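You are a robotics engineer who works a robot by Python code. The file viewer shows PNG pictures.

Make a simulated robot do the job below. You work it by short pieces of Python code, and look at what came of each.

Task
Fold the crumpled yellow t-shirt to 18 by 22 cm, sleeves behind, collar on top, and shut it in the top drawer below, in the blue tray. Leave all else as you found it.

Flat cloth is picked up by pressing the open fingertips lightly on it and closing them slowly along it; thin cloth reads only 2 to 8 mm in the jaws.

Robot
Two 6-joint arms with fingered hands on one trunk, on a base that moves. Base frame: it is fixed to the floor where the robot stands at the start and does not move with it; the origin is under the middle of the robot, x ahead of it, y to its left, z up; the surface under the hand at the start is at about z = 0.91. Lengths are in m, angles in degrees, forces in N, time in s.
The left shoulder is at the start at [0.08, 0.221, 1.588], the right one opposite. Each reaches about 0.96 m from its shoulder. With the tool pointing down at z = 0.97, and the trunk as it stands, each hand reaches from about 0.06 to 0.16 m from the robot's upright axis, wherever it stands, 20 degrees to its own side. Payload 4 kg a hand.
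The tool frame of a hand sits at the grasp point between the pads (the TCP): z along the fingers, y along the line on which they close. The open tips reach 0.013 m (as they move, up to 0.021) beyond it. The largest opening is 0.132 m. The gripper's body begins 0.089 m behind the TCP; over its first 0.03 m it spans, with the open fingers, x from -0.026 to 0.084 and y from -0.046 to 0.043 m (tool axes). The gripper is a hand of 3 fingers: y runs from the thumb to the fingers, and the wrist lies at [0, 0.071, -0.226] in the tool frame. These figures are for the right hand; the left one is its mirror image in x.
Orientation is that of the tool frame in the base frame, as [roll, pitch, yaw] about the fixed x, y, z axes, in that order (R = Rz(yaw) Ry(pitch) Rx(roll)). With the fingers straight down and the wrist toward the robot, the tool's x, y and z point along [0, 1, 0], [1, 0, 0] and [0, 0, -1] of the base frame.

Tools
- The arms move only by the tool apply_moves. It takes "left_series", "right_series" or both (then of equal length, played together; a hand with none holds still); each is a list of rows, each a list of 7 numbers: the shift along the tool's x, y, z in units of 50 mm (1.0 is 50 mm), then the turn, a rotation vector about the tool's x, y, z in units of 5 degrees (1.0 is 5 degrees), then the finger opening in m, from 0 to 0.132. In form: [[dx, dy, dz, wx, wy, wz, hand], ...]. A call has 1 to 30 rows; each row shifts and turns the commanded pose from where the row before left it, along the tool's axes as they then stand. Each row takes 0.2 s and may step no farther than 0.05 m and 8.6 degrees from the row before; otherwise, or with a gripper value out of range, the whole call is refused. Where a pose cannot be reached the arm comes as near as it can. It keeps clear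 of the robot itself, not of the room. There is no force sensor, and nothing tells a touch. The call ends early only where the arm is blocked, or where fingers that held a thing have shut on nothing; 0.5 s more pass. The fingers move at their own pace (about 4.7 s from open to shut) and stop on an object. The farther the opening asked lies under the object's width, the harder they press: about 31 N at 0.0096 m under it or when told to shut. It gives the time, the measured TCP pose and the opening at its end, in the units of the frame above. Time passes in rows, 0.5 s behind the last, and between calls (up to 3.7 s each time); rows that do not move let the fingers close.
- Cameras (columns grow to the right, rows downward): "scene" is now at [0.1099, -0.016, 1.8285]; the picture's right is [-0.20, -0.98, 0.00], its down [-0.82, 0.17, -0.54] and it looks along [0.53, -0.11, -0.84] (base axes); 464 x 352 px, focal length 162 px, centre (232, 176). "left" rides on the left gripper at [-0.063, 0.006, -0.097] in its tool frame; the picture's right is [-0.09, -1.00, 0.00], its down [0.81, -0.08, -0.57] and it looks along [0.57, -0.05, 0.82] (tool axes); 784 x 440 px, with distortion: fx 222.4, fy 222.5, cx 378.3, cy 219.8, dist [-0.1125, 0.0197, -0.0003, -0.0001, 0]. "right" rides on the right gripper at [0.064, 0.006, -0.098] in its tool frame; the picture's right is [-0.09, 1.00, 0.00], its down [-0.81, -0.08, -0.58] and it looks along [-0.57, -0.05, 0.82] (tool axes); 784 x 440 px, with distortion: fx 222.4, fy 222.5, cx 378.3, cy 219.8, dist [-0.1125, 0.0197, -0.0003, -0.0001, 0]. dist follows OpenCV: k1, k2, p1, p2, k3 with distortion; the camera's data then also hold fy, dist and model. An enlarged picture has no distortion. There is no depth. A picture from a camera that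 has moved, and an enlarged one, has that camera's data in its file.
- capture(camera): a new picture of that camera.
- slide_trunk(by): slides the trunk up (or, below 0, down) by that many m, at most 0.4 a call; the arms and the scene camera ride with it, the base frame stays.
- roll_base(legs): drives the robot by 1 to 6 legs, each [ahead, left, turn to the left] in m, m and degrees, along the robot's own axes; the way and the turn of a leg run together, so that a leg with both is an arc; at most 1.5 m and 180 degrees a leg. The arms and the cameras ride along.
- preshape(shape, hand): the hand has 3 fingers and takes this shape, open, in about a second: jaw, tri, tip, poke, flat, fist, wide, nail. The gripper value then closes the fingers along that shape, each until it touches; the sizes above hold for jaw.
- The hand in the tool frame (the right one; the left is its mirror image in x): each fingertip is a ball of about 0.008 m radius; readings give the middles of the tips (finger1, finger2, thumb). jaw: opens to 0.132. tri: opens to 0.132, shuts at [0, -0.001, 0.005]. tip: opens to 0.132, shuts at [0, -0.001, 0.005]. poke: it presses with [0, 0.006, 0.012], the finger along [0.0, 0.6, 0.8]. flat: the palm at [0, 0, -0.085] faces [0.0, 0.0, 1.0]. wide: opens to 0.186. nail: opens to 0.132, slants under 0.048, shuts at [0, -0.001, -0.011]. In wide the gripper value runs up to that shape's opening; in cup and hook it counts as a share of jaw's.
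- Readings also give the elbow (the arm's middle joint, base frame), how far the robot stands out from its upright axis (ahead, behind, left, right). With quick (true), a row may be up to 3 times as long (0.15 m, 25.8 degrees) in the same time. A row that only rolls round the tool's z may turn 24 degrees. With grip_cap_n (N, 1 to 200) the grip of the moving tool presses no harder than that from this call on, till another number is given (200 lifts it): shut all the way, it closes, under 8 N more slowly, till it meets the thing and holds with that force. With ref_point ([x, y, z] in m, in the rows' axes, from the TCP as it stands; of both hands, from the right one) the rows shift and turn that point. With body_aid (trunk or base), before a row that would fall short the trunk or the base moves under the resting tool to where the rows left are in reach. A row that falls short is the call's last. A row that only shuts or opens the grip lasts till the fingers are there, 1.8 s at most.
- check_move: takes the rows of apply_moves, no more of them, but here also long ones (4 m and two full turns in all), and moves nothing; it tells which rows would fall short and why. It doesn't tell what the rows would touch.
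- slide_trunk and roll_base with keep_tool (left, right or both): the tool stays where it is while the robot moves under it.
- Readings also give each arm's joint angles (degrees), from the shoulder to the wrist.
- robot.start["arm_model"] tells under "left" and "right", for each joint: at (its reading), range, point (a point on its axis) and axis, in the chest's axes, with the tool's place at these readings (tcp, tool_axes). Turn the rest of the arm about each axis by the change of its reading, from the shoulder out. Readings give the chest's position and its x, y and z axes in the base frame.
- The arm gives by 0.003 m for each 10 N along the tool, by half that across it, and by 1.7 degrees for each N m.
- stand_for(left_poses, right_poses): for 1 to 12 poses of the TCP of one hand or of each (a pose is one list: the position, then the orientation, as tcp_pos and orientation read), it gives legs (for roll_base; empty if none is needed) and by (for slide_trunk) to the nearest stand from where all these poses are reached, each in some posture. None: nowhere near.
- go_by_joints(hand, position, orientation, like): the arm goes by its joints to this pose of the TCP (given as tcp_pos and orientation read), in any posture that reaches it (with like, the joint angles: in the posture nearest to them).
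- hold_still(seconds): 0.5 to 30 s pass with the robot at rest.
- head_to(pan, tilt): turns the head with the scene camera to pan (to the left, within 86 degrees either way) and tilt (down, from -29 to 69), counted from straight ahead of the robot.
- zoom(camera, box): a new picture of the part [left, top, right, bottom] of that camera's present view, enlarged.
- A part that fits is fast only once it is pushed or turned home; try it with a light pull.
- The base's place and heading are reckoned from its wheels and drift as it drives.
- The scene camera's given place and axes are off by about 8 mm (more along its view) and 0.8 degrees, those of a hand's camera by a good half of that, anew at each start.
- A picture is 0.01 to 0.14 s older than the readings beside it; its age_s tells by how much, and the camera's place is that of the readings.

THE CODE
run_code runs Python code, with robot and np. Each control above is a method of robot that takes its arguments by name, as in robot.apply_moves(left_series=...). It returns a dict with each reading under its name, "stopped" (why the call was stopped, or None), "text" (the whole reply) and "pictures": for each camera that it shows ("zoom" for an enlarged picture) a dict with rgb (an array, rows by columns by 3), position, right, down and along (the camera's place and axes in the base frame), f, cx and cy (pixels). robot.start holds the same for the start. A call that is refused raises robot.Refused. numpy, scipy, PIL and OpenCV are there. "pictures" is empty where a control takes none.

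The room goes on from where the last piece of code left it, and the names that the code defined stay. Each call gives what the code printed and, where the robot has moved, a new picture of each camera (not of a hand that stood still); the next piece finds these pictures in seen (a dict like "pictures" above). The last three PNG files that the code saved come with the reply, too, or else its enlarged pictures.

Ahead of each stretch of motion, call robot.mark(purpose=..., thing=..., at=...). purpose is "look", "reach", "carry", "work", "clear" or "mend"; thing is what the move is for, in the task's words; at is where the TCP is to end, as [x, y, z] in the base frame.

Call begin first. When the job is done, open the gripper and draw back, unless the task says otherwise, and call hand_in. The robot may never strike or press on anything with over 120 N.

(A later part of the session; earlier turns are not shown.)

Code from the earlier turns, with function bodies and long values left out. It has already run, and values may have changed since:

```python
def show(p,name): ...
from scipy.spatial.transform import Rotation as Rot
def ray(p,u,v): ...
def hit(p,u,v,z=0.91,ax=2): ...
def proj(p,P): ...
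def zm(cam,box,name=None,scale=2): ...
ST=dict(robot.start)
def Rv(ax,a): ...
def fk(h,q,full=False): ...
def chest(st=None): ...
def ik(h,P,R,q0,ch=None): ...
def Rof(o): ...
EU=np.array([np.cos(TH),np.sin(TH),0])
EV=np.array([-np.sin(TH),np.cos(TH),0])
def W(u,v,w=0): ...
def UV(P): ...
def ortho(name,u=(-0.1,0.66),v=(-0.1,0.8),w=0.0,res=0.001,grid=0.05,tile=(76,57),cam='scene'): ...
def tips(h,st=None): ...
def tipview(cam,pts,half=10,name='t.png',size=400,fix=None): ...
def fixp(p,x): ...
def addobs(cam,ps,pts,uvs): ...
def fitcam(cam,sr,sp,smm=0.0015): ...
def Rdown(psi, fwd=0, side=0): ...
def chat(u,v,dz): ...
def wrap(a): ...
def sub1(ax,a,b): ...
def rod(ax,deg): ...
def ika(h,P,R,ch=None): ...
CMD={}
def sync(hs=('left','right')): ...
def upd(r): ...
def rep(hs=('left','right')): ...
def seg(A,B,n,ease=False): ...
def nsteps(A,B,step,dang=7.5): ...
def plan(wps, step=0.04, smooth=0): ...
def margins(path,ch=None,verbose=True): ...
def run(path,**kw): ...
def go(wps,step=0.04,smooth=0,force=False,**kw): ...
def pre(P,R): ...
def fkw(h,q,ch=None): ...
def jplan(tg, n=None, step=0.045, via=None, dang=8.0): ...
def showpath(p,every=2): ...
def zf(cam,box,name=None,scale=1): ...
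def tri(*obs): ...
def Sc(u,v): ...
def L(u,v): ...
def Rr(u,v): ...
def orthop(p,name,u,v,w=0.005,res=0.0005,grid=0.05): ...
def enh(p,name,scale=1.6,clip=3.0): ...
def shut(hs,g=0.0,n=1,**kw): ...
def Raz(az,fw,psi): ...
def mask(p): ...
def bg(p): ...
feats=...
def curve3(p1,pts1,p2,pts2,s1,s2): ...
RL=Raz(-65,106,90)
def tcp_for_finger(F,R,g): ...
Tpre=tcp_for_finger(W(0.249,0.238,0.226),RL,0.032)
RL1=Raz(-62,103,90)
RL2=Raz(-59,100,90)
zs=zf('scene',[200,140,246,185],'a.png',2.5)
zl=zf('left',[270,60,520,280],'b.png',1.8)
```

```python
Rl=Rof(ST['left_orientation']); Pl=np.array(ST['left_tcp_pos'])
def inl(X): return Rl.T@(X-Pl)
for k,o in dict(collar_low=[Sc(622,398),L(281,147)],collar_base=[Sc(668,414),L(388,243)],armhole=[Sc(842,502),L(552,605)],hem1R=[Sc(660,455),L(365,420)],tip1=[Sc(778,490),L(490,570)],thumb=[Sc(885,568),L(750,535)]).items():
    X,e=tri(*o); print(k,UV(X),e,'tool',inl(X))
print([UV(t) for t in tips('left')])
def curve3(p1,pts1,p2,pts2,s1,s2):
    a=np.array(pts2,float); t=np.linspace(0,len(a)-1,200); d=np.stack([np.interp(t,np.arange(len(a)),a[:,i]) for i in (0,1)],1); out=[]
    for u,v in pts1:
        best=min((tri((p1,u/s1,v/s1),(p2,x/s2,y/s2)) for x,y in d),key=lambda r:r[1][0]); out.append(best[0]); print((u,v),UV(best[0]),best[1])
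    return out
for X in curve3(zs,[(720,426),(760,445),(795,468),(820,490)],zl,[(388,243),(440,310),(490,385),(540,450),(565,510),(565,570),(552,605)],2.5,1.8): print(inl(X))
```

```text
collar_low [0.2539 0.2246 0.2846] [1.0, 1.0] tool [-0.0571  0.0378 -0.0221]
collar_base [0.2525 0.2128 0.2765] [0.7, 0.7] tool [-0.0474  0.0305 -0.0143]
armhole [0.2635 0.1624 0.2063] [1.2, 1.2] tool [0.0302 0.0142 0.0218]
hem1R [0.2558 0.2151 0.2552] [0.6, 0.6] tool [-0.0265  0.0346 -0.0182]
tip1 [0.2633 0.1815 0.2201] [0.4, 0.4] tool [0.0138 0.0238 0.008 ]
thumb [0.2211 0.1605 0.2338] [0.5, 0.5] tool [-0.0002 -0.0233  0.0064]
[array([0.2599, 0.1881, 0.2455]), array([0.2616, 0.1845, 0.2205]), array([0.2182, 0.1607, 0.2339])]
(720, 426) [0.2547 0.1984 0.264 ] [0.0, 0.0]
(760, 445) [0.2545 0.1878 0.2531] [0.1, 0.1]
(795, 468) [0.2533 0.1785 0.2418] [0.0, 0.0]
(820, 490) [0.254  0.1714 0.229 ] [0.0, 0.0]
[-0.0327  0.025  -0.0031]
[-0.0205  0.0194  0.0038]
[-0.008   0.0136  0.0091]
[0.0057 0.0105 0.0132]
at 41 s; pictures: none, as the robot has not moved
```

```python
RL3=Raz(-62,100,90)
r=go([dict(left=(tcp_for_finger(W(0.268,0.203,0.230),RL3,0.042),RL3,0.042),step=0.012,n=2),dict(left=(tcp_for_finger(W(0.295,0.205,0.230),RL3,0.058),RL3,0.058),step=0.01,n=4)],smooth=1)
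zs=zf('scene',[200,135,246,180],'a.png',2.5); zl=zf('left',[270,60,520,280],'b.png',1.8)
```

```text
left 6 margins 24 21 21 21 21 20 | max dq 3 end q [-11.  27.   0.  40.  96. -95. -30.]
t 43.3 stopped None
left uvw [0.2605 0.1921 0.2285] err [ 0.5381  0.0539 -0.6318] ang 0.4 open 0.0571 q [-10.7, 25.7, 0.0, 41.9, 96.8, -94.2, -28.7]
   tips [[-0.0115, 0.0359, 0.0051], [0.013, 0.0359, 0.005], [0.0002, -0.0377, 0.0039]] w [0.2407 0.2165 0.2291]
at 44 s; pictures: scene, left, a.png, b.png
```

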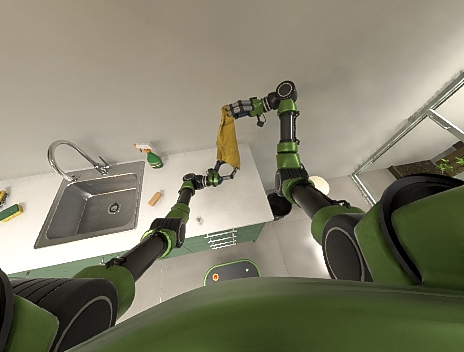

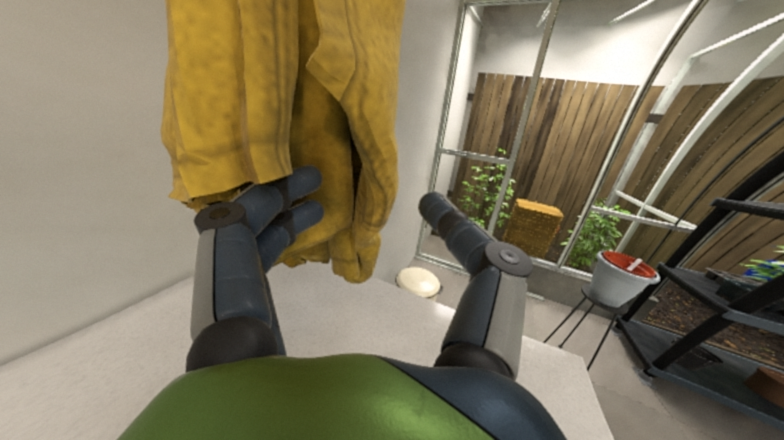

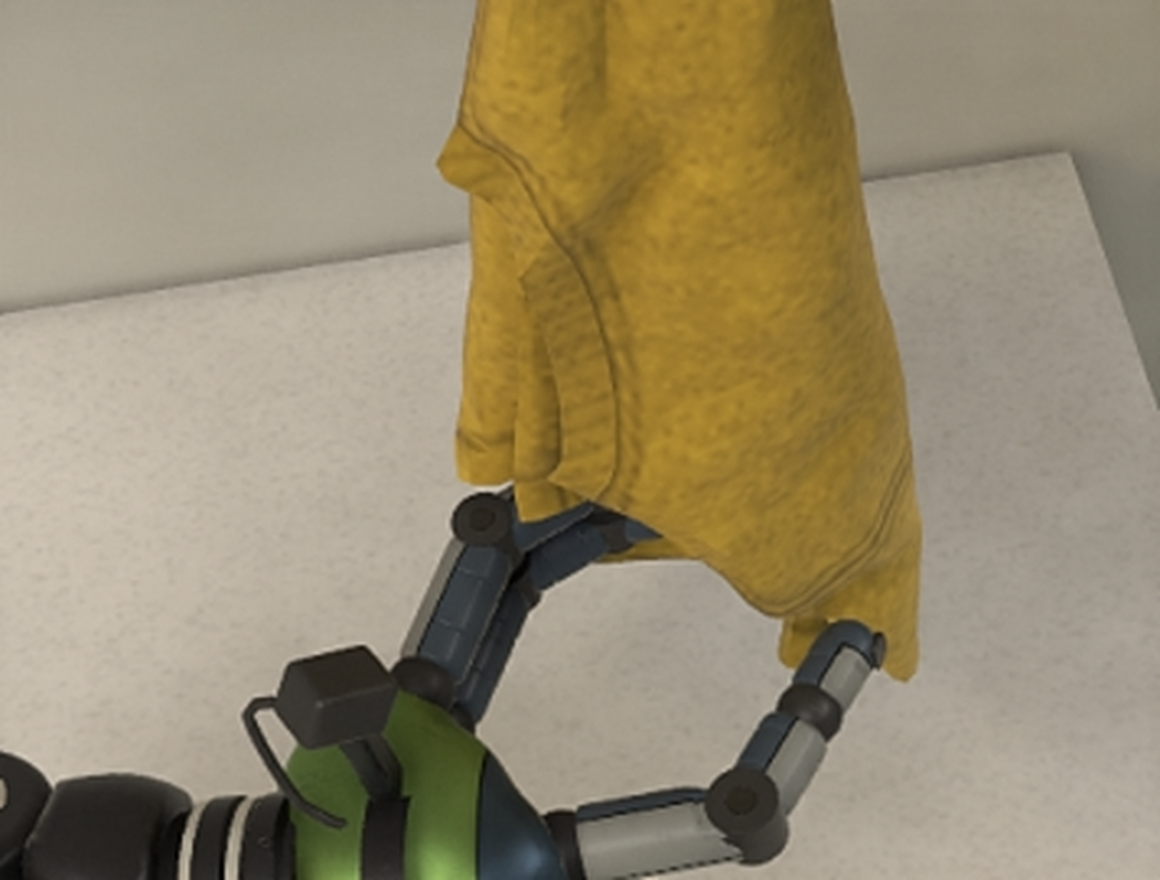

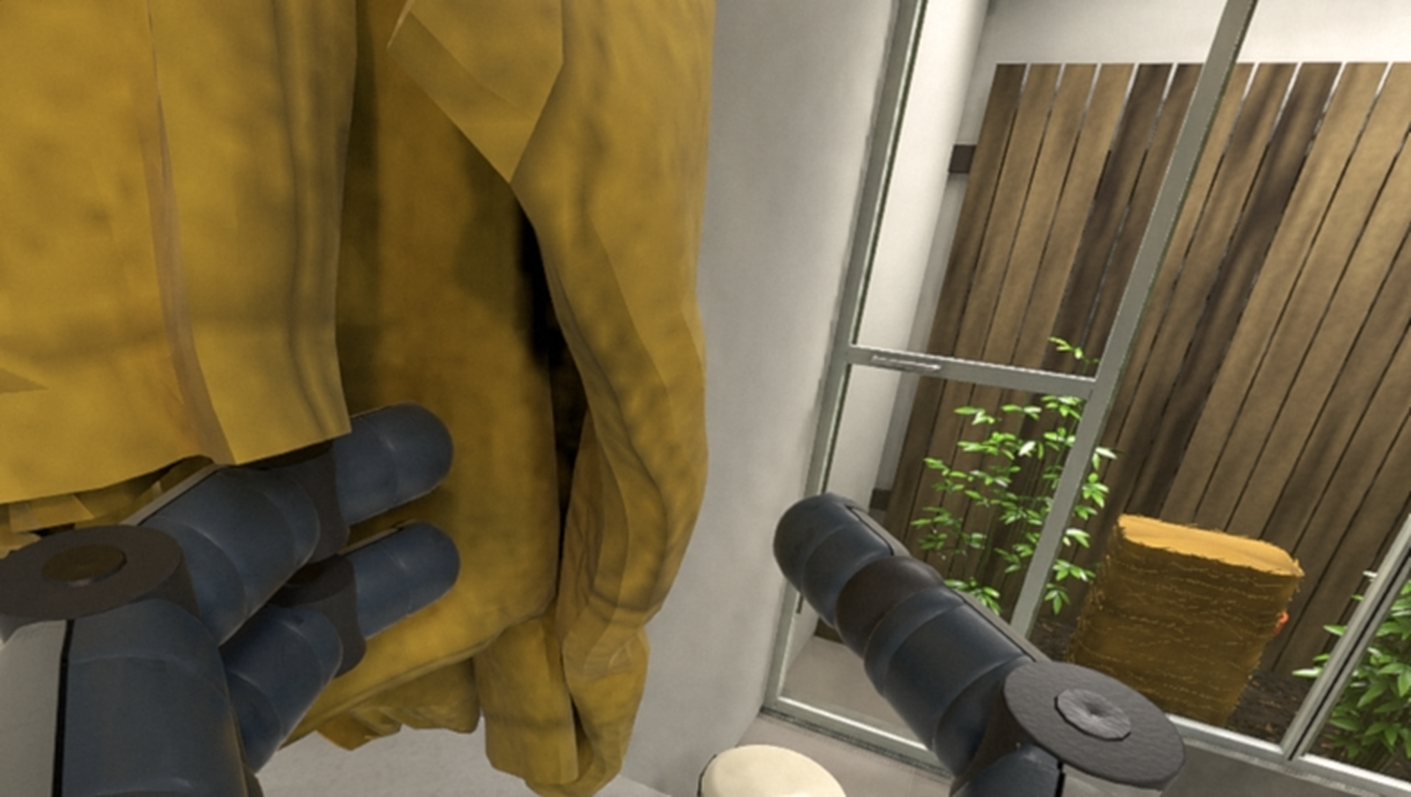

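```python
Rl=Rof(ST['left_orientation']); Pl=np.array(ST['left_tcp_pos'])
for k,o in dict(collar_low=[Sc(552,480),L(390,45)],collar_base=[Sc(595,502),L(511,183)],armhole=[Sc(772,614),L(610,612)],thumb=[Sc(845,650),L(820,540)]).items():
    X,e=tri(*o); print(k,UV(X),e,'tool',inl(X))
for X in curve3(zs,[(640,522),(680,546),(715,568),(745,595)],zl,[(511,183),(560,270),(610,360),(645,450),(660,520),(645,580),(610,612)],2.5,1.8): print(inl(X))
```

```text
collar_low [0.2601 0.2417 0.288 ] [0.9, 0.9] tool [-0.0664  0.023  -0.0327]
collar_base [0.2565 0.2309 0.2797] [0.0, 0.0] tool [-0.0568  0.0147 -0.0265]
armhole [0.2644 0.1835 0.2087] [1.5, 1.5] tool [ 0.0212 -0.0006  0.0058]
thumb [0.2314 0.1695 0.2298] [0.4, 0.4] tool [-0.0002 -0.0364  0.0062]
(640, 522) [0.2556 0.2197 0.2694] [0.0, 0.0]
(680, 546) [0.2539 0.2097 0.2586] [0.1, 0.1]
(715, 568) [0.2532 0.2007 0.2473] [0.0, 0.0]
(745, 595) [0.2534 0.1927 0.2326] [0.0, 0.0]
[-0.045   0.0086 -0.019 ]
[-0.033   0.0025 -0.013 ]
[-0.0204 -0.0024 -0.0075]
[-0.0047 -0.006  -0.0031]
at 44 s; pictures: none, as the robot has not moved
```

```python
P0,R0=CMD['left']; P1_=P0+R0@np.array([0.0,-0.003,0.016])
r=go([dict(left=(P1_,None,0.04),n=3),dict(left=(P1_,None,0.012),n=5)])
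r=shut('left',0.0,1)
zs=zf('scene',[200,135,246,180],'a.png',2.5); zl=zf('left',[270,60,520,280],'b.png',1.8)
```

```text
left 8 margins 21 21 22 22 22 22 22 22 | max dq 1 end q [-12.  29.   0.  37.  97. -93. -30.]
t 47.4 stopped None
left uvw [0.2655 0.177  0.2315] err [ 0.717   0.2872 -0.4101] ang 0.3 open 0.0054 q [-12.3, 27.4, 0.0, 39.7, 97.3, -92.8, -29.4]
   tips [[-0.0121, 0.0101, 0.0056], [0.012, 0.0101, 0.0047], [0.0006, -0.0097, 0.0032]] w [0.2444 0.2205 0.2315]
t 48.2 stopped None
left uvw [0.2654 0.1771 0.2316] err [ 0.717   0.3872 -0.3101] ang 0.3 open 0.0046 q [-12.3, 27.4, 0.0, 39.7, 97.3, -92.8, -29.4]
   tips [[-0.0118, 0.007, 0.0035], [0.0119, 0.0057, 0.0033], [0.0, -0.0042, 0.0008]] w [0.2438 0.2205 0.2317]
at 49 s; pictures: scene, left, a.png, b.png
```

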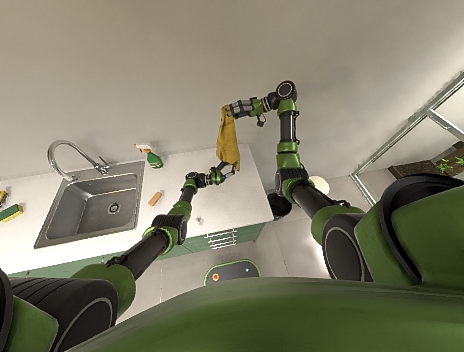

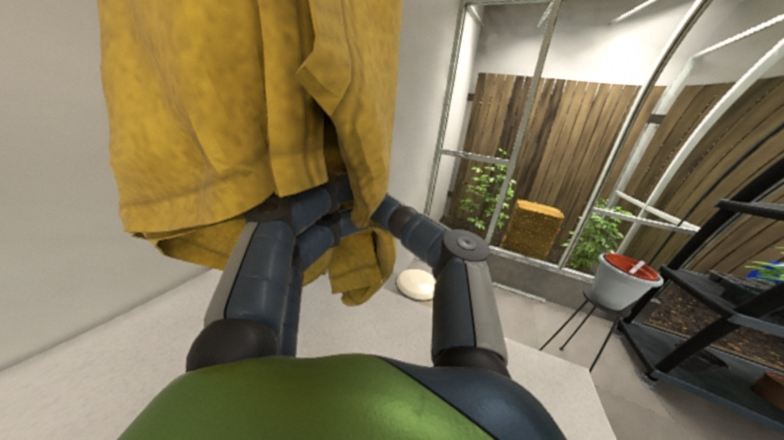

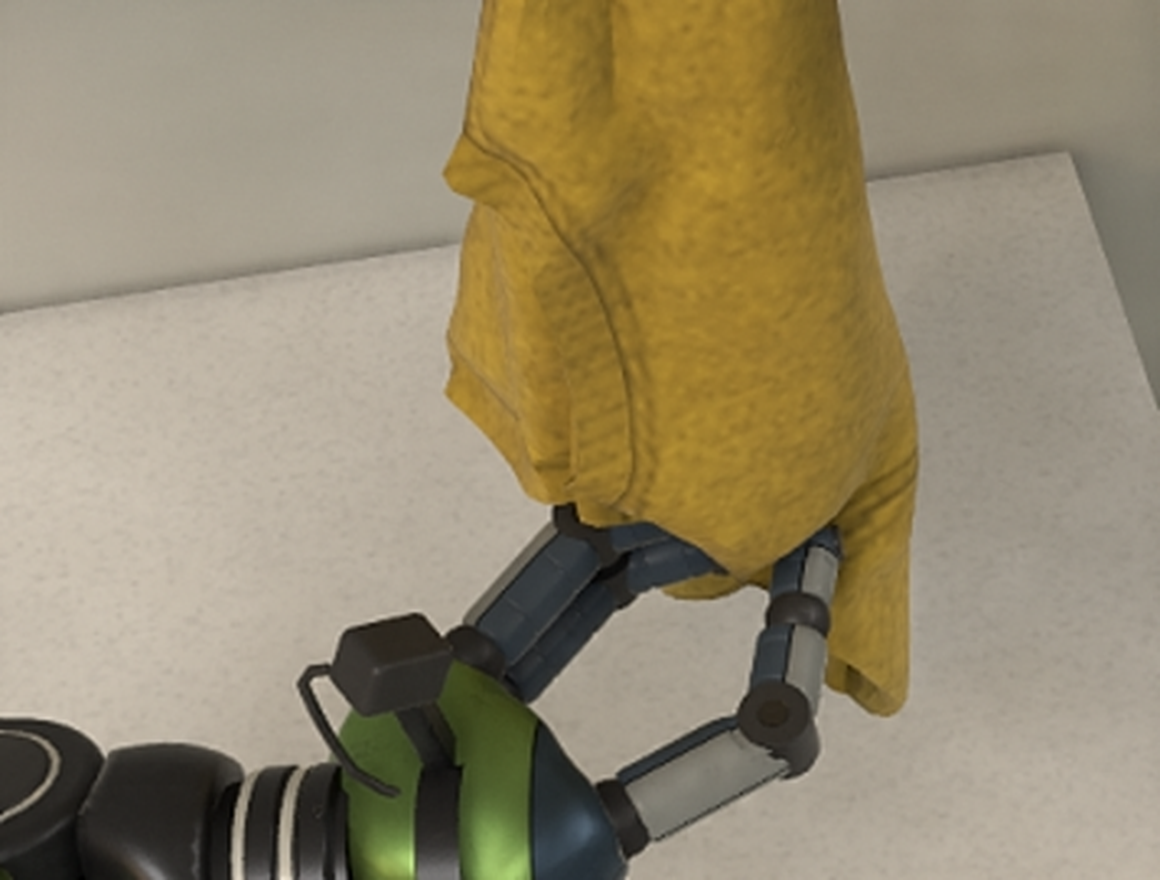

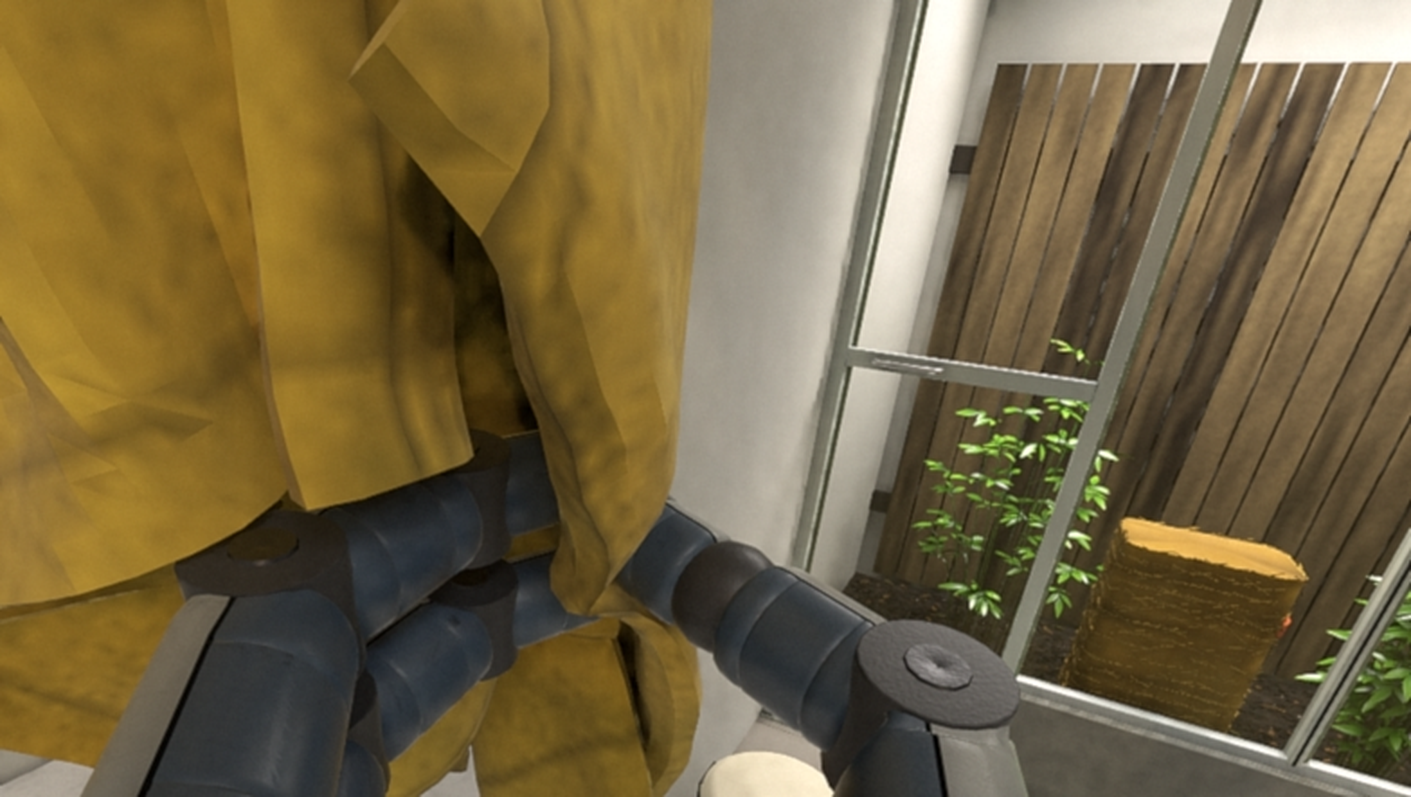

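```python
def best(h,P,cands,ch=None):
    out=[(int(ika(h,P,Raz(*c),ch)[0][1]),c) for c in cands]; return sorted(out,reverse=True)
cands=[(az,fw,psi) for az in (-20,0,20,40,60) for fw in (30,45,60,75,90) for psi in (0,-20,-40,-60)]
for u,w in ((0.1,0.42),(0.15,0.42),(0.2,0.45),(0.25,0.47),(0.2,0.3),(0.3,0.18),(0.4,0.06),(0.44,0.02)):
    b=best('right',W(u,0.15,w),cands)
    print((u,w),b[:3],'| psi0',[x for x in b if x[1][2]==0][:3],'| az0',[x for x in b if x[1][0]==0 and x[1][2]>=-20][:3])
```

```text
(0.1, 0.42) [(6, (40, 90, -40)), (5, (40, 90, -60)), (4, (60, 90, 0))] | psi0 [(4, (60, 90, 0)), (2, (-20, 90, 0)), (1, (40, 90, 0))] | az0 [(-4, (0, 90, 0)), (-4, (0, 90, -20)), (-7, (0, 75, 0))]
(0.15, 0.42) [(11, (40, 90, -20)), (9, (40, 90, -40)), (8, (40, 90, -60))] | psi0 [(7, (40, 90, 0)), (7, (-20, 90, 0)), (6, (60, 90, 0))] | az0 [(1, (0, 90, 0)), (0, (0, 90, -20)), (0, (0, 75, 0))]
(0.2, 0.45) [(12, (40, 90, 0)), (12, (20, 90, -60)), (11, (40, 90, -20))] | psi0 [(12, (40, 90, 0)), (11, (-20, 90, 0)), (6, (60, 90, 0))] | az0 [(4, (0, 90, 0)), (4, (0, 90, -20)), (3, (0, 75, -20))]
(0.25, 0.47) [(18, (20, 90, -60)), (17, (-20, 90, 0)), (16, (40, 90, 0))] | psi0 [(17, (-20, 90, 0)), (16, (40, 90, 0)), (11, (20, 90, 0))] | az0 [(10, (0, 90, 0)), (10, (0, 90, -20)), (4, (0, 75, -20))]
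(0.2, 0.3) [(31, (20, 90, -60)), (29, (40, 90, 0)), (28, (40, 90, -20))] | psi0 [(29, (40, 90, 0)), (28, (-20, 90, 0)), (23, (20, 90, 0))] | az0 [(22, (0, 90, 0)), (22, (0, 90, -20)), (18, (0, 75, 0))]
(0.3, 0.18) [(62, (0, 90, -60)), (62, (-20, 90, -60)), (61, (-20, 90, 0))] | psi0 [(61, (-20, 90, 0)), (57, (40, 90, 0)), (57, (20, 90, 0))] | az0 [(56, (0, 90, 0)), (56, (0, 90, -20)), (50, (0, 75, 0))]
(0.4, 0.06) [(47, (0, 60, -20)), (46, (0, 60, 0)), (46, (0, 60, -40))] | psi0 [(46, (0, 60, 0)), (44, (20, 60, 0)), (44, (0, 75, 0))] | az0 [(47, (0, 60, -20)), (46, (0, 60, 0)), (44, (0, 75, 0))]
(0.44, 0.02) [(-21, (0, 60, -20)), (-22, (0, 60, 0)), (-22, (0, 60, -40))] | psi0 [(-22, (0, 60, 0)), (-26, (20, 60, 0)), (-26, (0, 75, 0))] | az0 [(-21, (0, 60, -20)), (-22, (0, 60, 0)), (-26, (0, 75, 0))]
at 49 s; pictures: none, as the robot has not moved
```

```python
TR=(W(0.23,0.155,0.46),Raz(25,88,-5),0.0); TL=(W(0.23,0.435,0.46),Raz(-25,88,5),0.0)
midR=(W(0.29,0.16,0.49),Raz(65,92,12),0.0); midL=(W(0.21,0.29,0.285),Raz(-42,95,55),0.0)
p=plan([dict(right=midR,left=midL),dict(right=TR,left=TL)],step=0.025,smooth=6); ok=margins(p)
print(np.round([np.linalg.norm(a[0]-b[0]) for a,b in zip(p['left'],p['right'])],3))
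if ok:
    robot.mark(purpose='work',thing='yellow t-shirt (spread it by the shoulders)',at=[float(x) for x in TL[0]])
    r=run(p); rep()
    zs=zf('scene',[130,100,290,220],'a.png',2.8)
```

```text
left 16 margins 26 30 33 36 38 41 40 36 31 27 24 21 18 15 12 10 | max dq 13 end q [  4.   2.   0. 137.  24. -95. -14.]
right 16 margins 11 12 13 13 14 14 15 16 16 17 18 18 17 15 13 11 | max dq 6 end q [  3.   3.   0. 136.  24. -95. -14.]
[0.278 0.267 0.26  0.254 0.25  0.246 0.241 0.236 0.233 0.231 0.233 0.237 0.244 0.254 0.266 0.28 ]
t 53.1 stopped None
left uvw [0.2295 0.4354 0.46  ] err [-0.4099  0.4245  0.    ] ang 0.4 open 0.0043 q [3.6, 2.0, 0.0, 137.3, 23.7, -95.3, -13.8]
   tips [[-0.0119, 0.0062, 0.0031], [0.0119, 0.0057, 0.0033], [0.0, -0.0042, 0.0008]] w [0.4671 0.4645 0.4558]
right uvw [0.2314 0.1561 0.4588] err [ 1.5581  0.9907 -1.2   ] ang 0.1 open 0.0083 q [3.2, 2.6, 0.0, 136.6, 23.8, -95.4, -14.1]
   tips [[0.0113, 0.0071, 0.0035], [-0.0114, 0.0066, 0.0031], [-0.0002, -0.005, -0.0003]] w [0.4667 0.4642 0.4538]
at 53 s; pictures: scene, right, left, a.png
```

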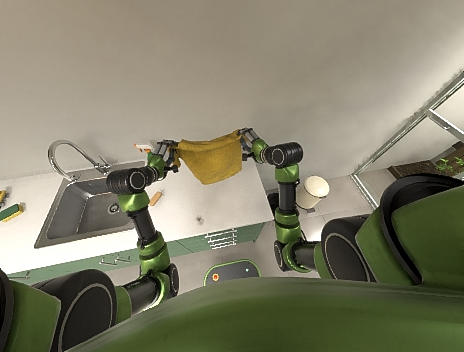

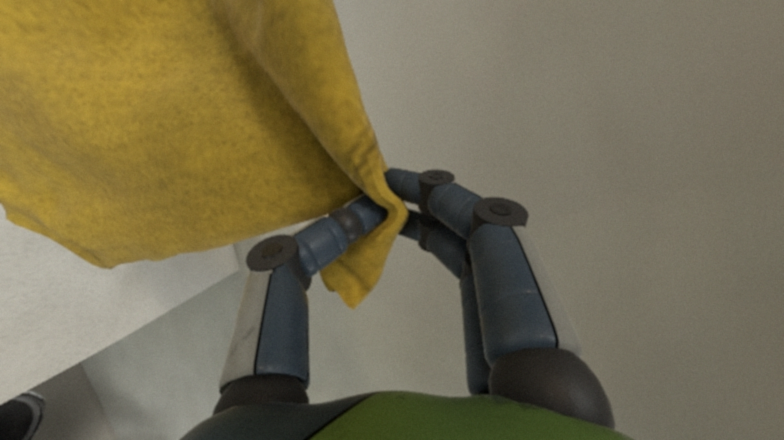

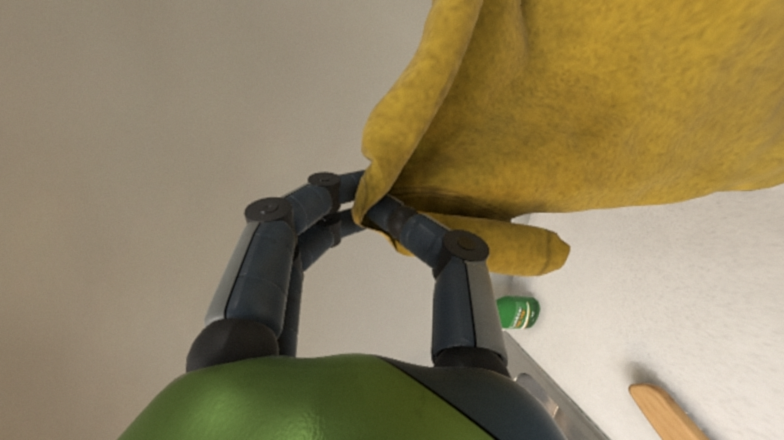

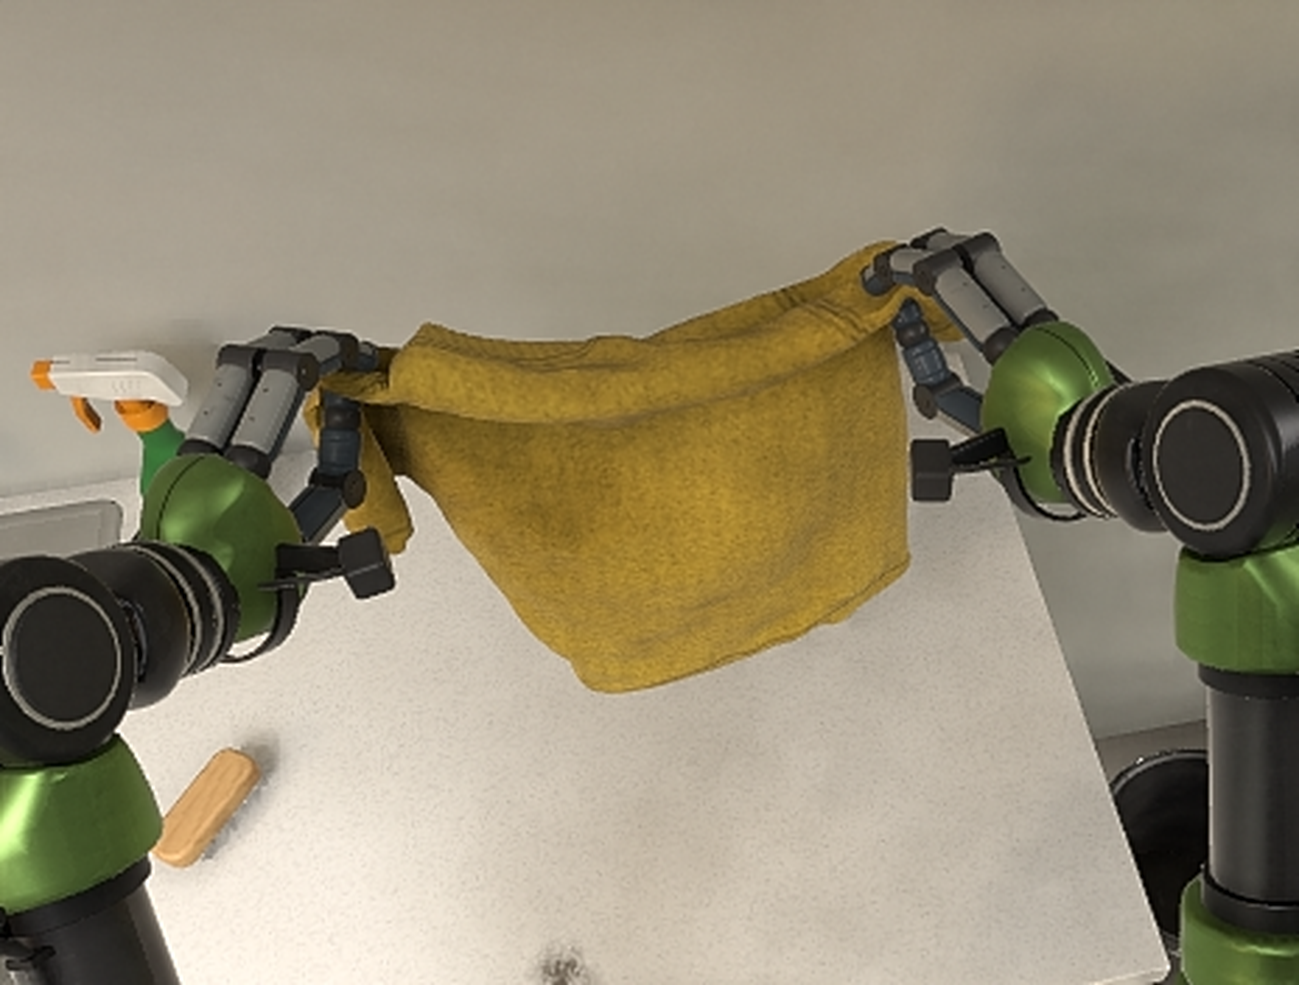

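```python
zs=zf('scene',[172,128,252,190],'a.png',2.5); zr=zf('right',[0,0,400,290],'b.png',1.8); zl=zf('left',[350,0,784,300],'c.png',1.8)
```

```text
at 54 s; pictures: a.png, b.png, c.png
```

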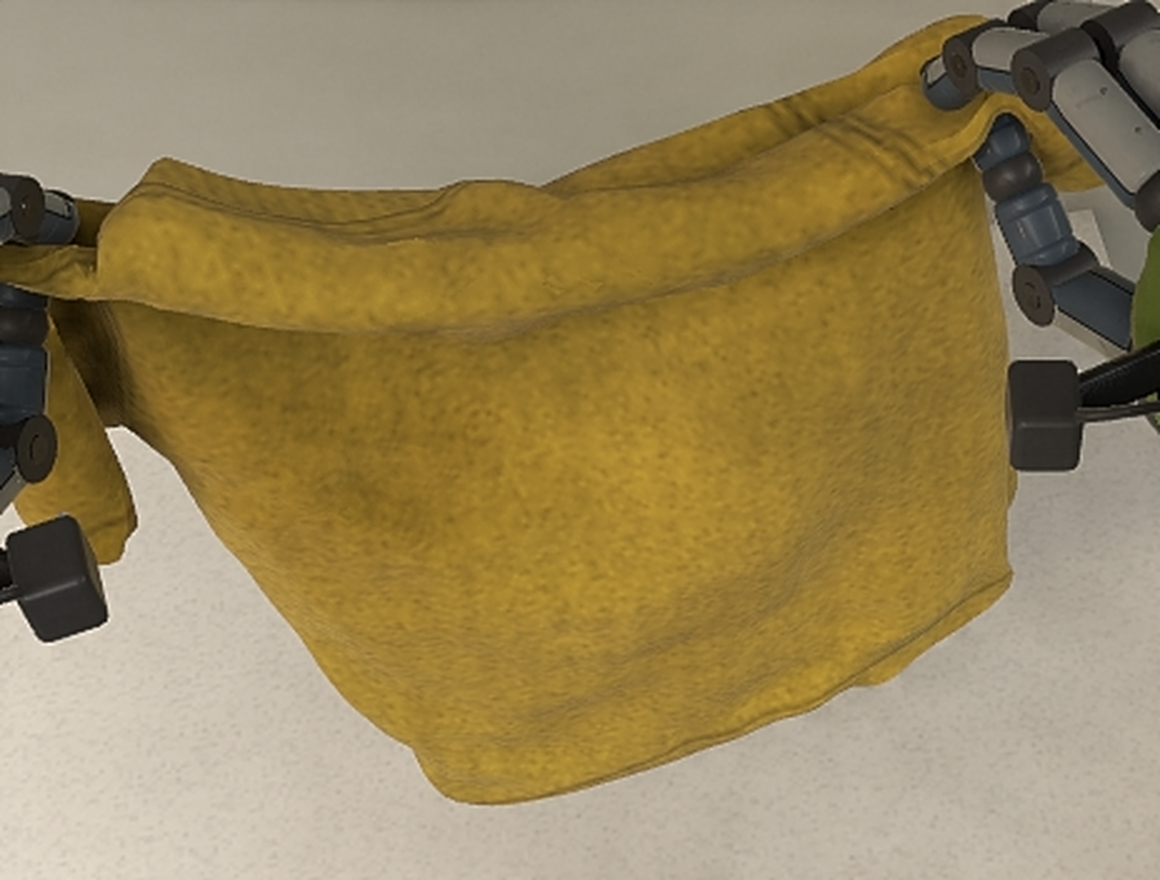

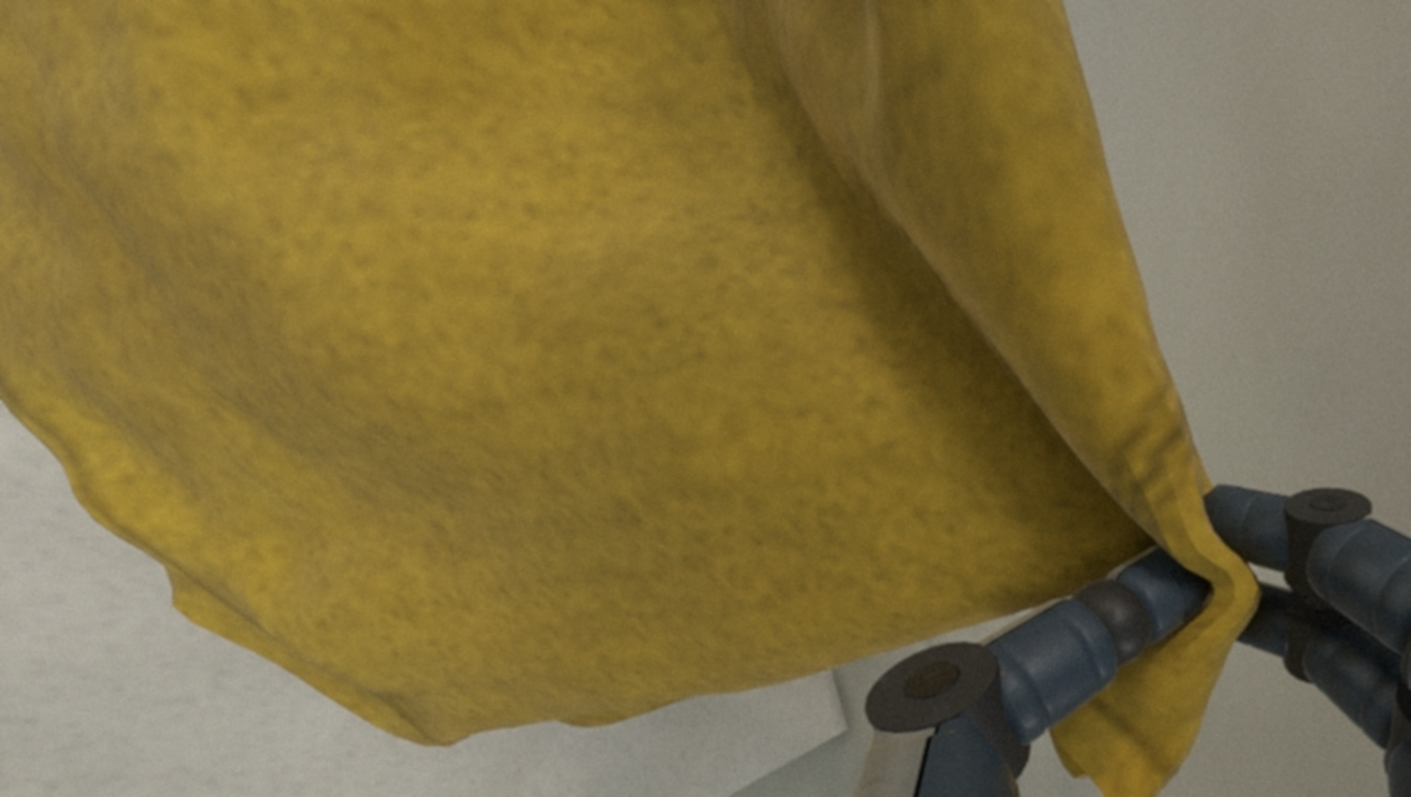

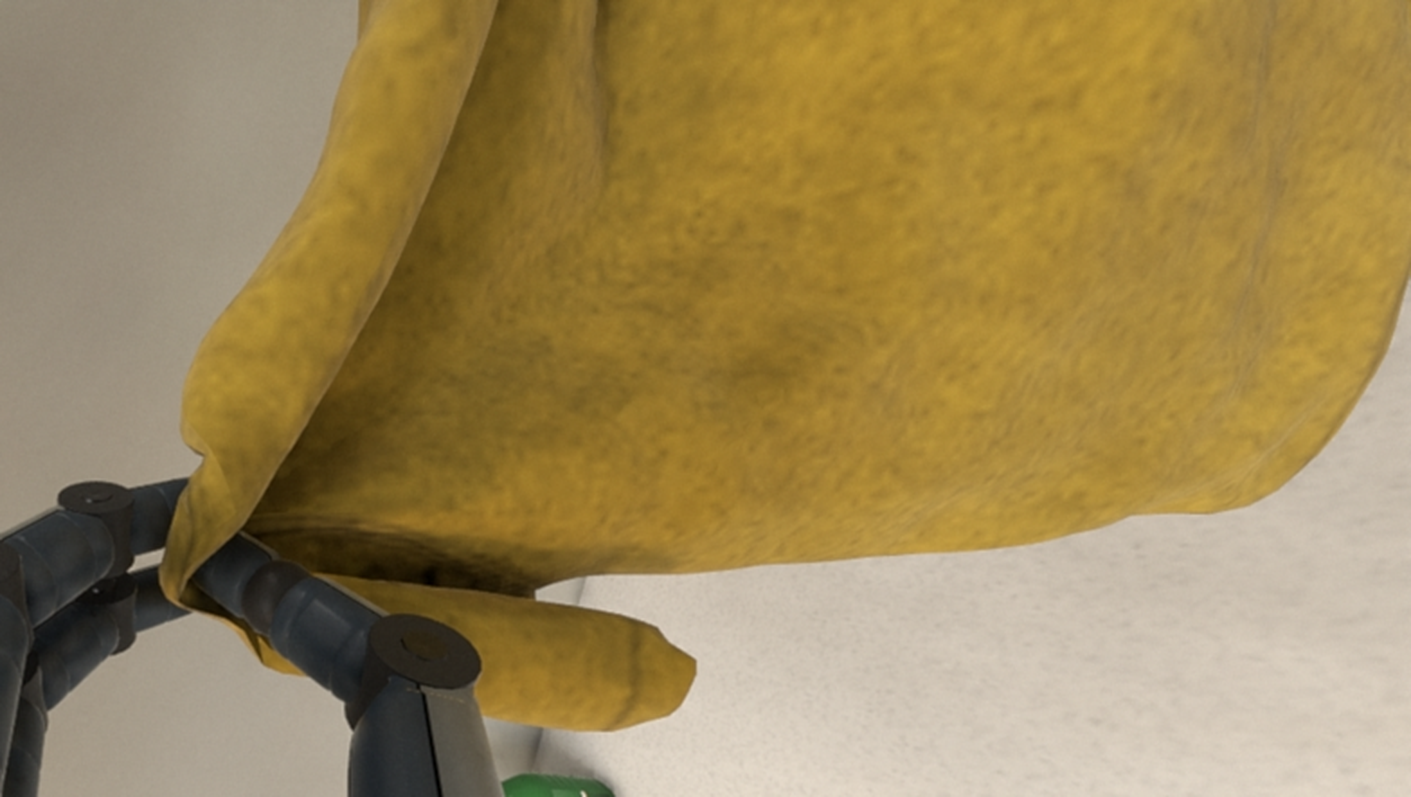

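```python
for k,o in dict(hemR=[Sc(1012,580),Rr(445,744)],hemR2=[Sc(885,682),Rr(175,607)],hemL=[Sc(470,803),L(1310,462)],hemLk=[Sc(413,748),L(1135,516)],slv=[Sc(115,562),L(695,670)],pit=[Sc(115,426),L(535,592)]).items():
    X,e=tri(*o); print(k,UV(X),e)
cands=[(az,fw,psi) for az in (-30,-15,0,20,40,60) for fw in (75,90,105,120) for psi in (20,0,-20,-40,-60)]
for u,w in ((0.05,0.38),(0.08,0.38),(0.1,0.38),(0.12,0.36),(0.12,0.3)):
    b=best('right',W(u,0.15,w),cands); print((u,w),b[:6])
```

```text
hemR [0.253  0.1295 0.1813] [1.0, 1.0]
hemR2 [0.2252 0.1866 0.1659] [1.4, 1.4]
hemL [0.2267 0.3579 0.1283] [0.8, 0.8]
hemLk [0.2452 0.3768 0.1447] [2.3, 2.3]
slv [0.2492 0.452  0.2886] [1.5, 1.5]
pit [0.2648 0.4359 0.3409] [1.3, 1.3]
(0.05, 0.38) [(25, (60, 120, 20)), (25, (-30, 120, 0)), (25, (-30, 120, -60)), (24, (20, 120, -60)), (23, (60, 120, 0)), (23, (-30, 120, -20))]
(0.08, 0.38) [(28, (60, 120, 20)), (27, (-30, 120, 0)), (26, (60, 120, 0)), (26, (20, 120, -60)), (26, (-30, 120, -60)), (25, (40, 120, -20))]
(0.1, 0.38) [(30, (60, 120, 20)), (29, (-30, 120, 0)), (28, (20, 120, -60)), (27, (60, 120, 0)), (27, (40, 120, -20)), (27, (-30, 120, -20))]
(0.12, 0.36) [(36, (60, 120, 20)), (34, (-30, 120, 0)), (33, (20, 120, -60)), (32, (40, 120, -20)), (32, (-30, 120, -20)), (32, (-30, 120, -40))]
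(0.12, 0.3) [(45, (60, 120, 20)), (44, (20, 120, -60)), (42, (-30, 120, -20)), (41, (40, 120, -20)), (41, (-15, 120, 20)), (41, (-30, 120, 0))]
at 54 s; pictures: none, as the robot has not moved
```

```python
print(UV(ST['chest position']))
cands=[(az,fw,psi) for az in (0,15,30,45) for fw in (25,35,45,60,75,90,105,120) for psi in (10,0,-15,-30)]
for dz in (0,-0.07,-0.12):
  c,C=chest(); ch=(c+[0,0,dz],C); print('dz',dz)
  for u,w in ((0.03,0.35),(0.06,0.35),(0.15,0.23),(0.28,0.11),(0.40,0.03)):
    b=best('right',W(u,0.16,w),cands,ch); print((u,w),b[:3],'| steepest ok',sorted([x for x in b if x[0]>=6],key=lambda x:(x[1][1],-x[0]))[:2])
```

```text
[-0.3536  0.2955  0.6774]
dz 0
(0.03, 0.35) [(26, (45, 120, -15)), (24, (45, 120, 10)), (24, (45, 120, 0))] | steepest ok [(7, (45, 90, -15)), (7, (45, 90, -30))]
(0.06, 0.35) [(29, (45, 120, -15)), (27, (45, 120, 0)), (26, (45, 120, 10))] | steepest ok [(10, (45, 90, -15)), (9, (45, 90, -30))]
(0.15, 0.23) [(53, (45, 120, 0)), (52, (45, 120, 10)), (51, (30, 120, -30))] | steepest ok [(8, (0, 45, -30)), (21, (30, 60, 10))]
(0.28, 0.11) [(66, (45, 90, 10)), (66, (30, 90, 0)), (66, (30, 90, -15))] | steepest ok [(12, (45, 25, 10)), (11, (0, 25, -30))]
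(0.4, 0.03) [(33, (0, 60, -15)), (32, (15, 60, 10)), (32, (0, 60, -30))] | steepest ok [(17, (0, 45, -30)), (33, (0, 60, -15))]
dz -0.07
(0.03, 0.35) [(17, (45, 120, -30)), (14, (45, 120, -15)), (12, (45, 120, 10))] | steepest ok [(8, (45, 105, -30)), (17, (45, 120, -30))]
(0.06, 0.35) [(20, (45, 120, -30)), (17, (45, 120, -15)), (15, (45, 120, 0))] | steepest ok [(11, (45, 105, -30)), (8, (45, 105, -15))]
(0.15, 0.23) [(45, (45, 120, 0)), (44, (45, 120, 10)), (44, (30, 120, -30))] | steepest ok [(11, (0, 60, -15)), (11, (0, 60, -30))]
(0.28, 0.11) [(67, (45, 105, 10)), (66, (30, 105, -15)), (64, (30, 105, 0))] | steepest ok [(8, (45, 35, 10)), (8, (0, 35, -30))]
(0.4, 0.03) [(56, (15, 75, 10)), (56, (0, 75, 0)), (56, (0, 75, -15))] | steepest ok [(35, (0, 35, -30)), (32, (30, 35, 10))]
dz -0.12
(0.03, 0.35) [(9, (45, 120, -30)), (7, (45, 120, -15)), (5, (45, 120, 0))] | steepest ok [(9, (45, 120, -30)), (7, (45, 120, -15))]
(0.06, 0.35) [(12, (45, 120, -30)), (10, (45, 120, -15)), (7, (45, 120, 0))] | steepest ok [(12, (45, 120, -30)), (10, (45, 120, -15))]
(0.15, 0.23) [(38, (45, 120, -15)), (36, (45, 120, 0)), (35, (45, 120, 10))] | steepest ok [(6, (0, 60, -30)), (12, (45, 75, 10))]
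(0.28, 0.11) [(68, (30, 120, -15)), (66, (30, 120, 0)), (63, (45, 105, 10))] | steepest ok [(11, (0, 45, -30)), (8, (45, 45, 10))]
(0.4, 0.03) [(67, (0, 75, -30)), (64, (0, 75, -15)), (63, (15, 75, 10))] | steepest ok [(25, (45, 25, 10)), (23, (30, 25, 10))]
at 54 s; pictures: none, as the robot has not moved
```

```python
robot.mark(purpose='work',thing='yellow t-shirt (lay it flat, face down)',at=[float(x) for x in W(0.045,0.44,0.36)])
r=upd(robot.slide_trunk(by=-0.09)); sync(); rep()
TL=(W(0.045,0.43,0.362),Raz(-42,114,22),0.0); TR=(W(0.045,0.144,0.308),Raz(35,105,-15),0.0)
p=plan([dict(left=TL,right=TR)],step=0.02,smooth=0); 
for h in p: p[h]=seg((CMD[h][0],CMD[h][1],0.0),p[h][-1],12,ease=True)
ok=margins(p); print(np.round([np.linalg.norm(a[0]-b[0]) for a,b in zip(p['left'],p['right'])],3))
def rows_of(path):
    args={}
    for h in path:
        P0,R0=CMD[h]; rows=[]
        for P,R,g in path[h][:30]:
            rows.append([*map(float,R0.T@(P-P0)/0.05),*map(float,np.degrees(Rot.from_matrix(R0.T@R).as_rotvec())/5),float(g)]); P0,R0=P,R
        args[h+'_series']=rows
    return args
print(robot.check_move(**rows_of(p))['text'])
```

```text
t 56.2 stopped None
left uvw [0.2298 0.4352 0.3699] err [0. 0. 0.] ang 0.0 open 0.0043 q [3.6, 2.1, 0.0, 137.2, 23.7, -95.3, -13.8]
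   tips [[-0.0119, 0.0062, 0.0031], [0.0119, 0.0057, 0.0033], [0.0, -0.0042, 0.0008]] w [0.377  0.3744 0.3657]
right uvw [0.231  0.1556 0.3694] err [0. 0. 0.] ang 0.0 open 0.0083 q [3.3, 2.6, 0.0, 136.7, 23.9, -95.6, -14.1]
   tips [[0.0113, 0.0071, 0.0035], [-0.0114, 0.0066, 0.0031], [-0.0002, -0.005, -0.0003]] w [0.3773 0.3748 0.3644]
left 12 margins 10 9 7 6 6 5 5 5 6 6 7 7 | max dq 6 end q [ 28. -28.   0. 140.  75. -90. -47.]
right 12 margins 10 9 8 7 6 5 5 5 5 6 6 7 | max dq 5 end q [ 30. -34.   0. 140.  63. -84. -53.]
[0.28  0.28  0.281 0.282 0.283 0.284 0.285 0.287 0.288 0.289 0.29  0.291]
left hand would fall short: row 10, 11, 12 (row 10: the arm would meet the robot's body; short by 0.015 m and 3.0 degrees; the last pose is in reach with the trunk moved by -0.5 m; with body_aid the robot looks for a place from which the rows are in reach)
right hand would fall short: row 8, 9, 10, 11, 12 (row 8: the arm would meet the robot's body; short by 0.011 m and 1.0 degrees; no clear posture reaches the last pose from here; it does with the base 0.071 m ahead and 0.071 to the left; it does with the tool turned by [-7.0, 5.0, 13.0] degrees about the base axes; with body_aid the robot looks for a place from which the rows are in reach)
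left fingertips at the last pose, as now bent (base frame): [[0.613, 0.065, 1.282], [0.632, 0.077, 1.274], [0.621, 0.067, 1.269]]
right fingertips at the last pose, as now bent (base frame): [[0.587, -0.207, 1.228], [0.6, -0.227, 1.222], [0.592, -0.214, 1.213]]
at 56 s; pictures: scene, right, left
```

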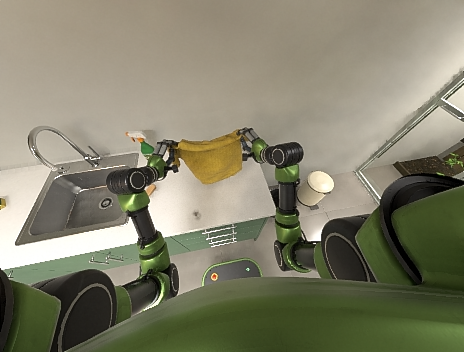

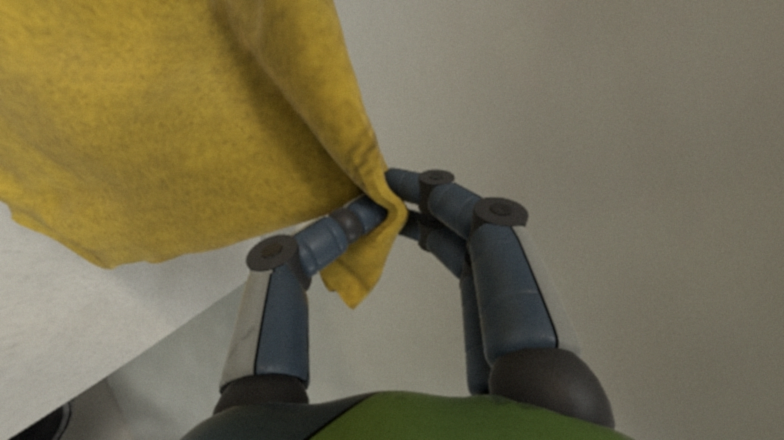

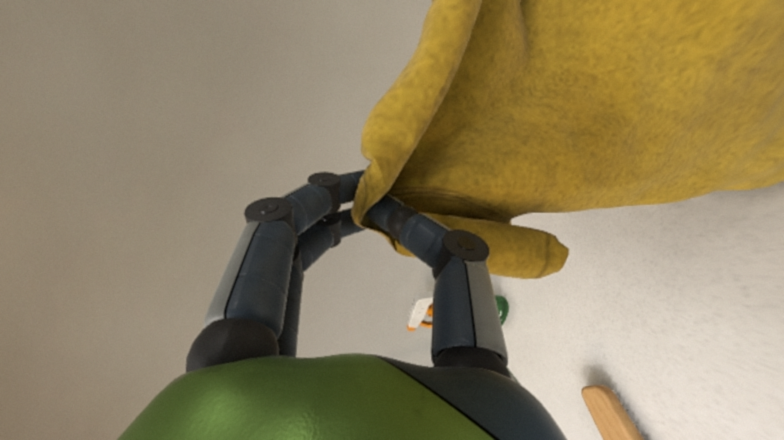

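```python
def chk(path):
    t=robot.check_move(**rows_of(path))['text']; return ('short' not in t),t
res=[]
for u in (0.05,0.08,0.11):
  for az,fw,psi in ((0,110,0),(0,120,0),(0,120,-20),(15,115,-20),(25,115,-20),(25,105,-30),(-15,115,0),(-15,105,0),(10,105,-10)):
    TL=(W(u,0.43,0.36),Raz(-az,fw+5,-psi),0.0); TR=(W(u,0.144,0.306),Raz(az,fw-3,psi),0.0)
    p={h:seg((CMD[h][0],CMD[h][1],0.0),T,10,ease=True) for h,T in (('left',TL),('right',TR))}
    m=[int(min(ika(h,P,R)[0][1] for P,R,g in p[h])) for h in p]
    ok,t=chk(p); print(u,(az,fw,psi),m,ok,[l[:75] for l in t.split('\n') if 'short' in l])
```

```text
0.05 (0, 110, 0) [-1, 0] False ['left hand would fall short: row 5, 6, 7, 8, 9, 10 (row 5: joint 3 at its en']
0.05 (0, 120, 0) [1, 3] True []
0.05 (0, 120, -20) [2, 4] True []
0.05 (15, 115, -20) [2, 4] True []
0.05 (25, 115, -20) [3, 5] False ['left hand would fall short: row 8, 9, 10 (row 8: the arm would meet the rob', 'right hand would fall short: row 7, 8, 9, 10 (row 7: the arm would meet the']
0.05 (25, 105, -30) [0, 3] False ['left hand would fall short: row 8, 9, 10 (row 8: the arm would meet the rob', 'right hand would fall short: row 7, 8, 9, 10 (row 7: the arm would meet the']
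0.05 (-15, 115, 0) [0, 2] True []
0.05 (-15, 105, 0) [-1, 0] False ['left hand would fall short: row 4, 5, 6, 7, 8, 9, 10 (row 4: joint 3 at its', 'right hand would fall short: row 5 (row 5: joint 3 at its end (1 is at the ']
0.05 (10, 105, -10) [-3, 0] False ['left hand would fall short: row 5, 6, 7, 8, 9, 10 (row 5: joint 3 at its en', 'right hand would fall short: row 6, 7 (row 6: joint 3 at its end (1 is at t']
0.08 (0, 110, 0) [0, 2] True []
0.08 (0, 120, 0) [3, 5] True []
0.08 (0, 120, -20) [4, 6] True []
0.08 (15, 115, -20) [4, 6] True []
0.08 (25, 115, -20) [5, 7] False ["left hand would fall short: row 10 (row 10: the arm would meet the robot's ", 'right hand would fall short: row 8, 9, 10 (row 8: the arm would meet the ro']
0.08 (25, 105, -30) [3, 6] False ["left hand would fall short: row 9, 10 (row 9: the arm would meet the robot'", 'right hand would fall short: row 8, 9, 10 (row 8: the arm would meet the ro']
0.08 (-15, 115, 0) [2, 4] True []
0.08 (-15, 105, 0) [0, 2] False ['left hand would fall short: row 6 (row 6: joint 3 at its end (1 is at the s']
0.08 (10, 105, -10) [-1, 1] False ['left hand would fall short: row 6, 7, 8, 10 (row 6: joint 3 at its end (1 i']
0.11 (0, 110, 0) [2, 4] True []
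0.11 (0, 120, 0) [5, 6] True []
0.11 (0, 120, -20) [6, 7] True []
0.11 (15, 115, -20) [6, 8] True []
0.11 (25, 115, -20) [7, 9] False ["right hand would fall short: row 10 (row 10: the arm would meet the robot's"]
0.11 (25, 105, -30) [6, 8] False ['right hand would fall short: row 9, 10 (row 9: the arm would meet the robot']
0.11 (-15, 115, 0) [4, 5] True []
0.11 (-15, 105, 0) [2, 3] True []
0.11 (10, 105, -10) [1, 4] True []
at 57 s; pictures: scene
```

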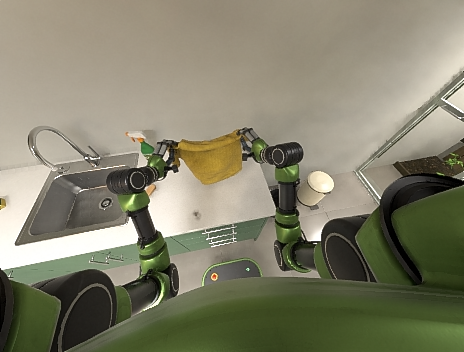

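```python
az,fw,psi=8,118,-15
TL=(W(0.05,0.43,0.362),Raz(-az,fw+4,-psi),0.0); TR=(W(0.05,0.144,0.308),Raz(az,fw-3,psi),0.0)
p={h:seg((CMD[h][0],CMD[h][1],0.0),T,12,ease=True) for h,T in (('left',TL),('right',TR))}
margins(p); ok,t=chk(p); print(ok)
if ok:
    r=run(p); rep()
    zs=zf('scene',[140,130,280,240],'a.png',2.8)
```

```text
left 12 margins 9 7 6 4 3 2 2 2 3 4 4 5 | max dq 13 end q [-19. -44.   0. 142.  -6. -15.  19.]
right 12 margins 10 8 7 5 5 4 4 5 6 7 8 9 | max dq 8 end q [-11. -46.   0. 138.  24. -18. -11.]
True
t 60.9 stopped None
left uvw [0.0501 0.4306 0.3616] err [ 0.1267  0.582  -0.4   ] ang 0.1 open 0.0043 q [-18.7, -44.3, 0.0, 141.9, -4.6, -14.5, 17.4]
   tips [[-0.0119, 0.0062, 0.0031], [0.0119, 0.0057, 0.0033], [0.0, -0.0042, 0.0008]] w [0.3709 0.3654 0.3586]
right uvw [0.0512 0.1441 0.3073] err [ 1.2218  0.0153 -0.7   ] ang 0.4 open 0.0082 q [-11.4, -45.5, 0.0, 137.7, 22.2, -17.0, -8.8]
   tips [[0.0113, 0.0071, 0.0035], [-0.0114, 0.0066, 0.0031], [-0.0002, -0.005, -0.0003]] w [0.3177 0.3117 0.3028]
at 61 s; pictures: scene, right, left, a.png
```

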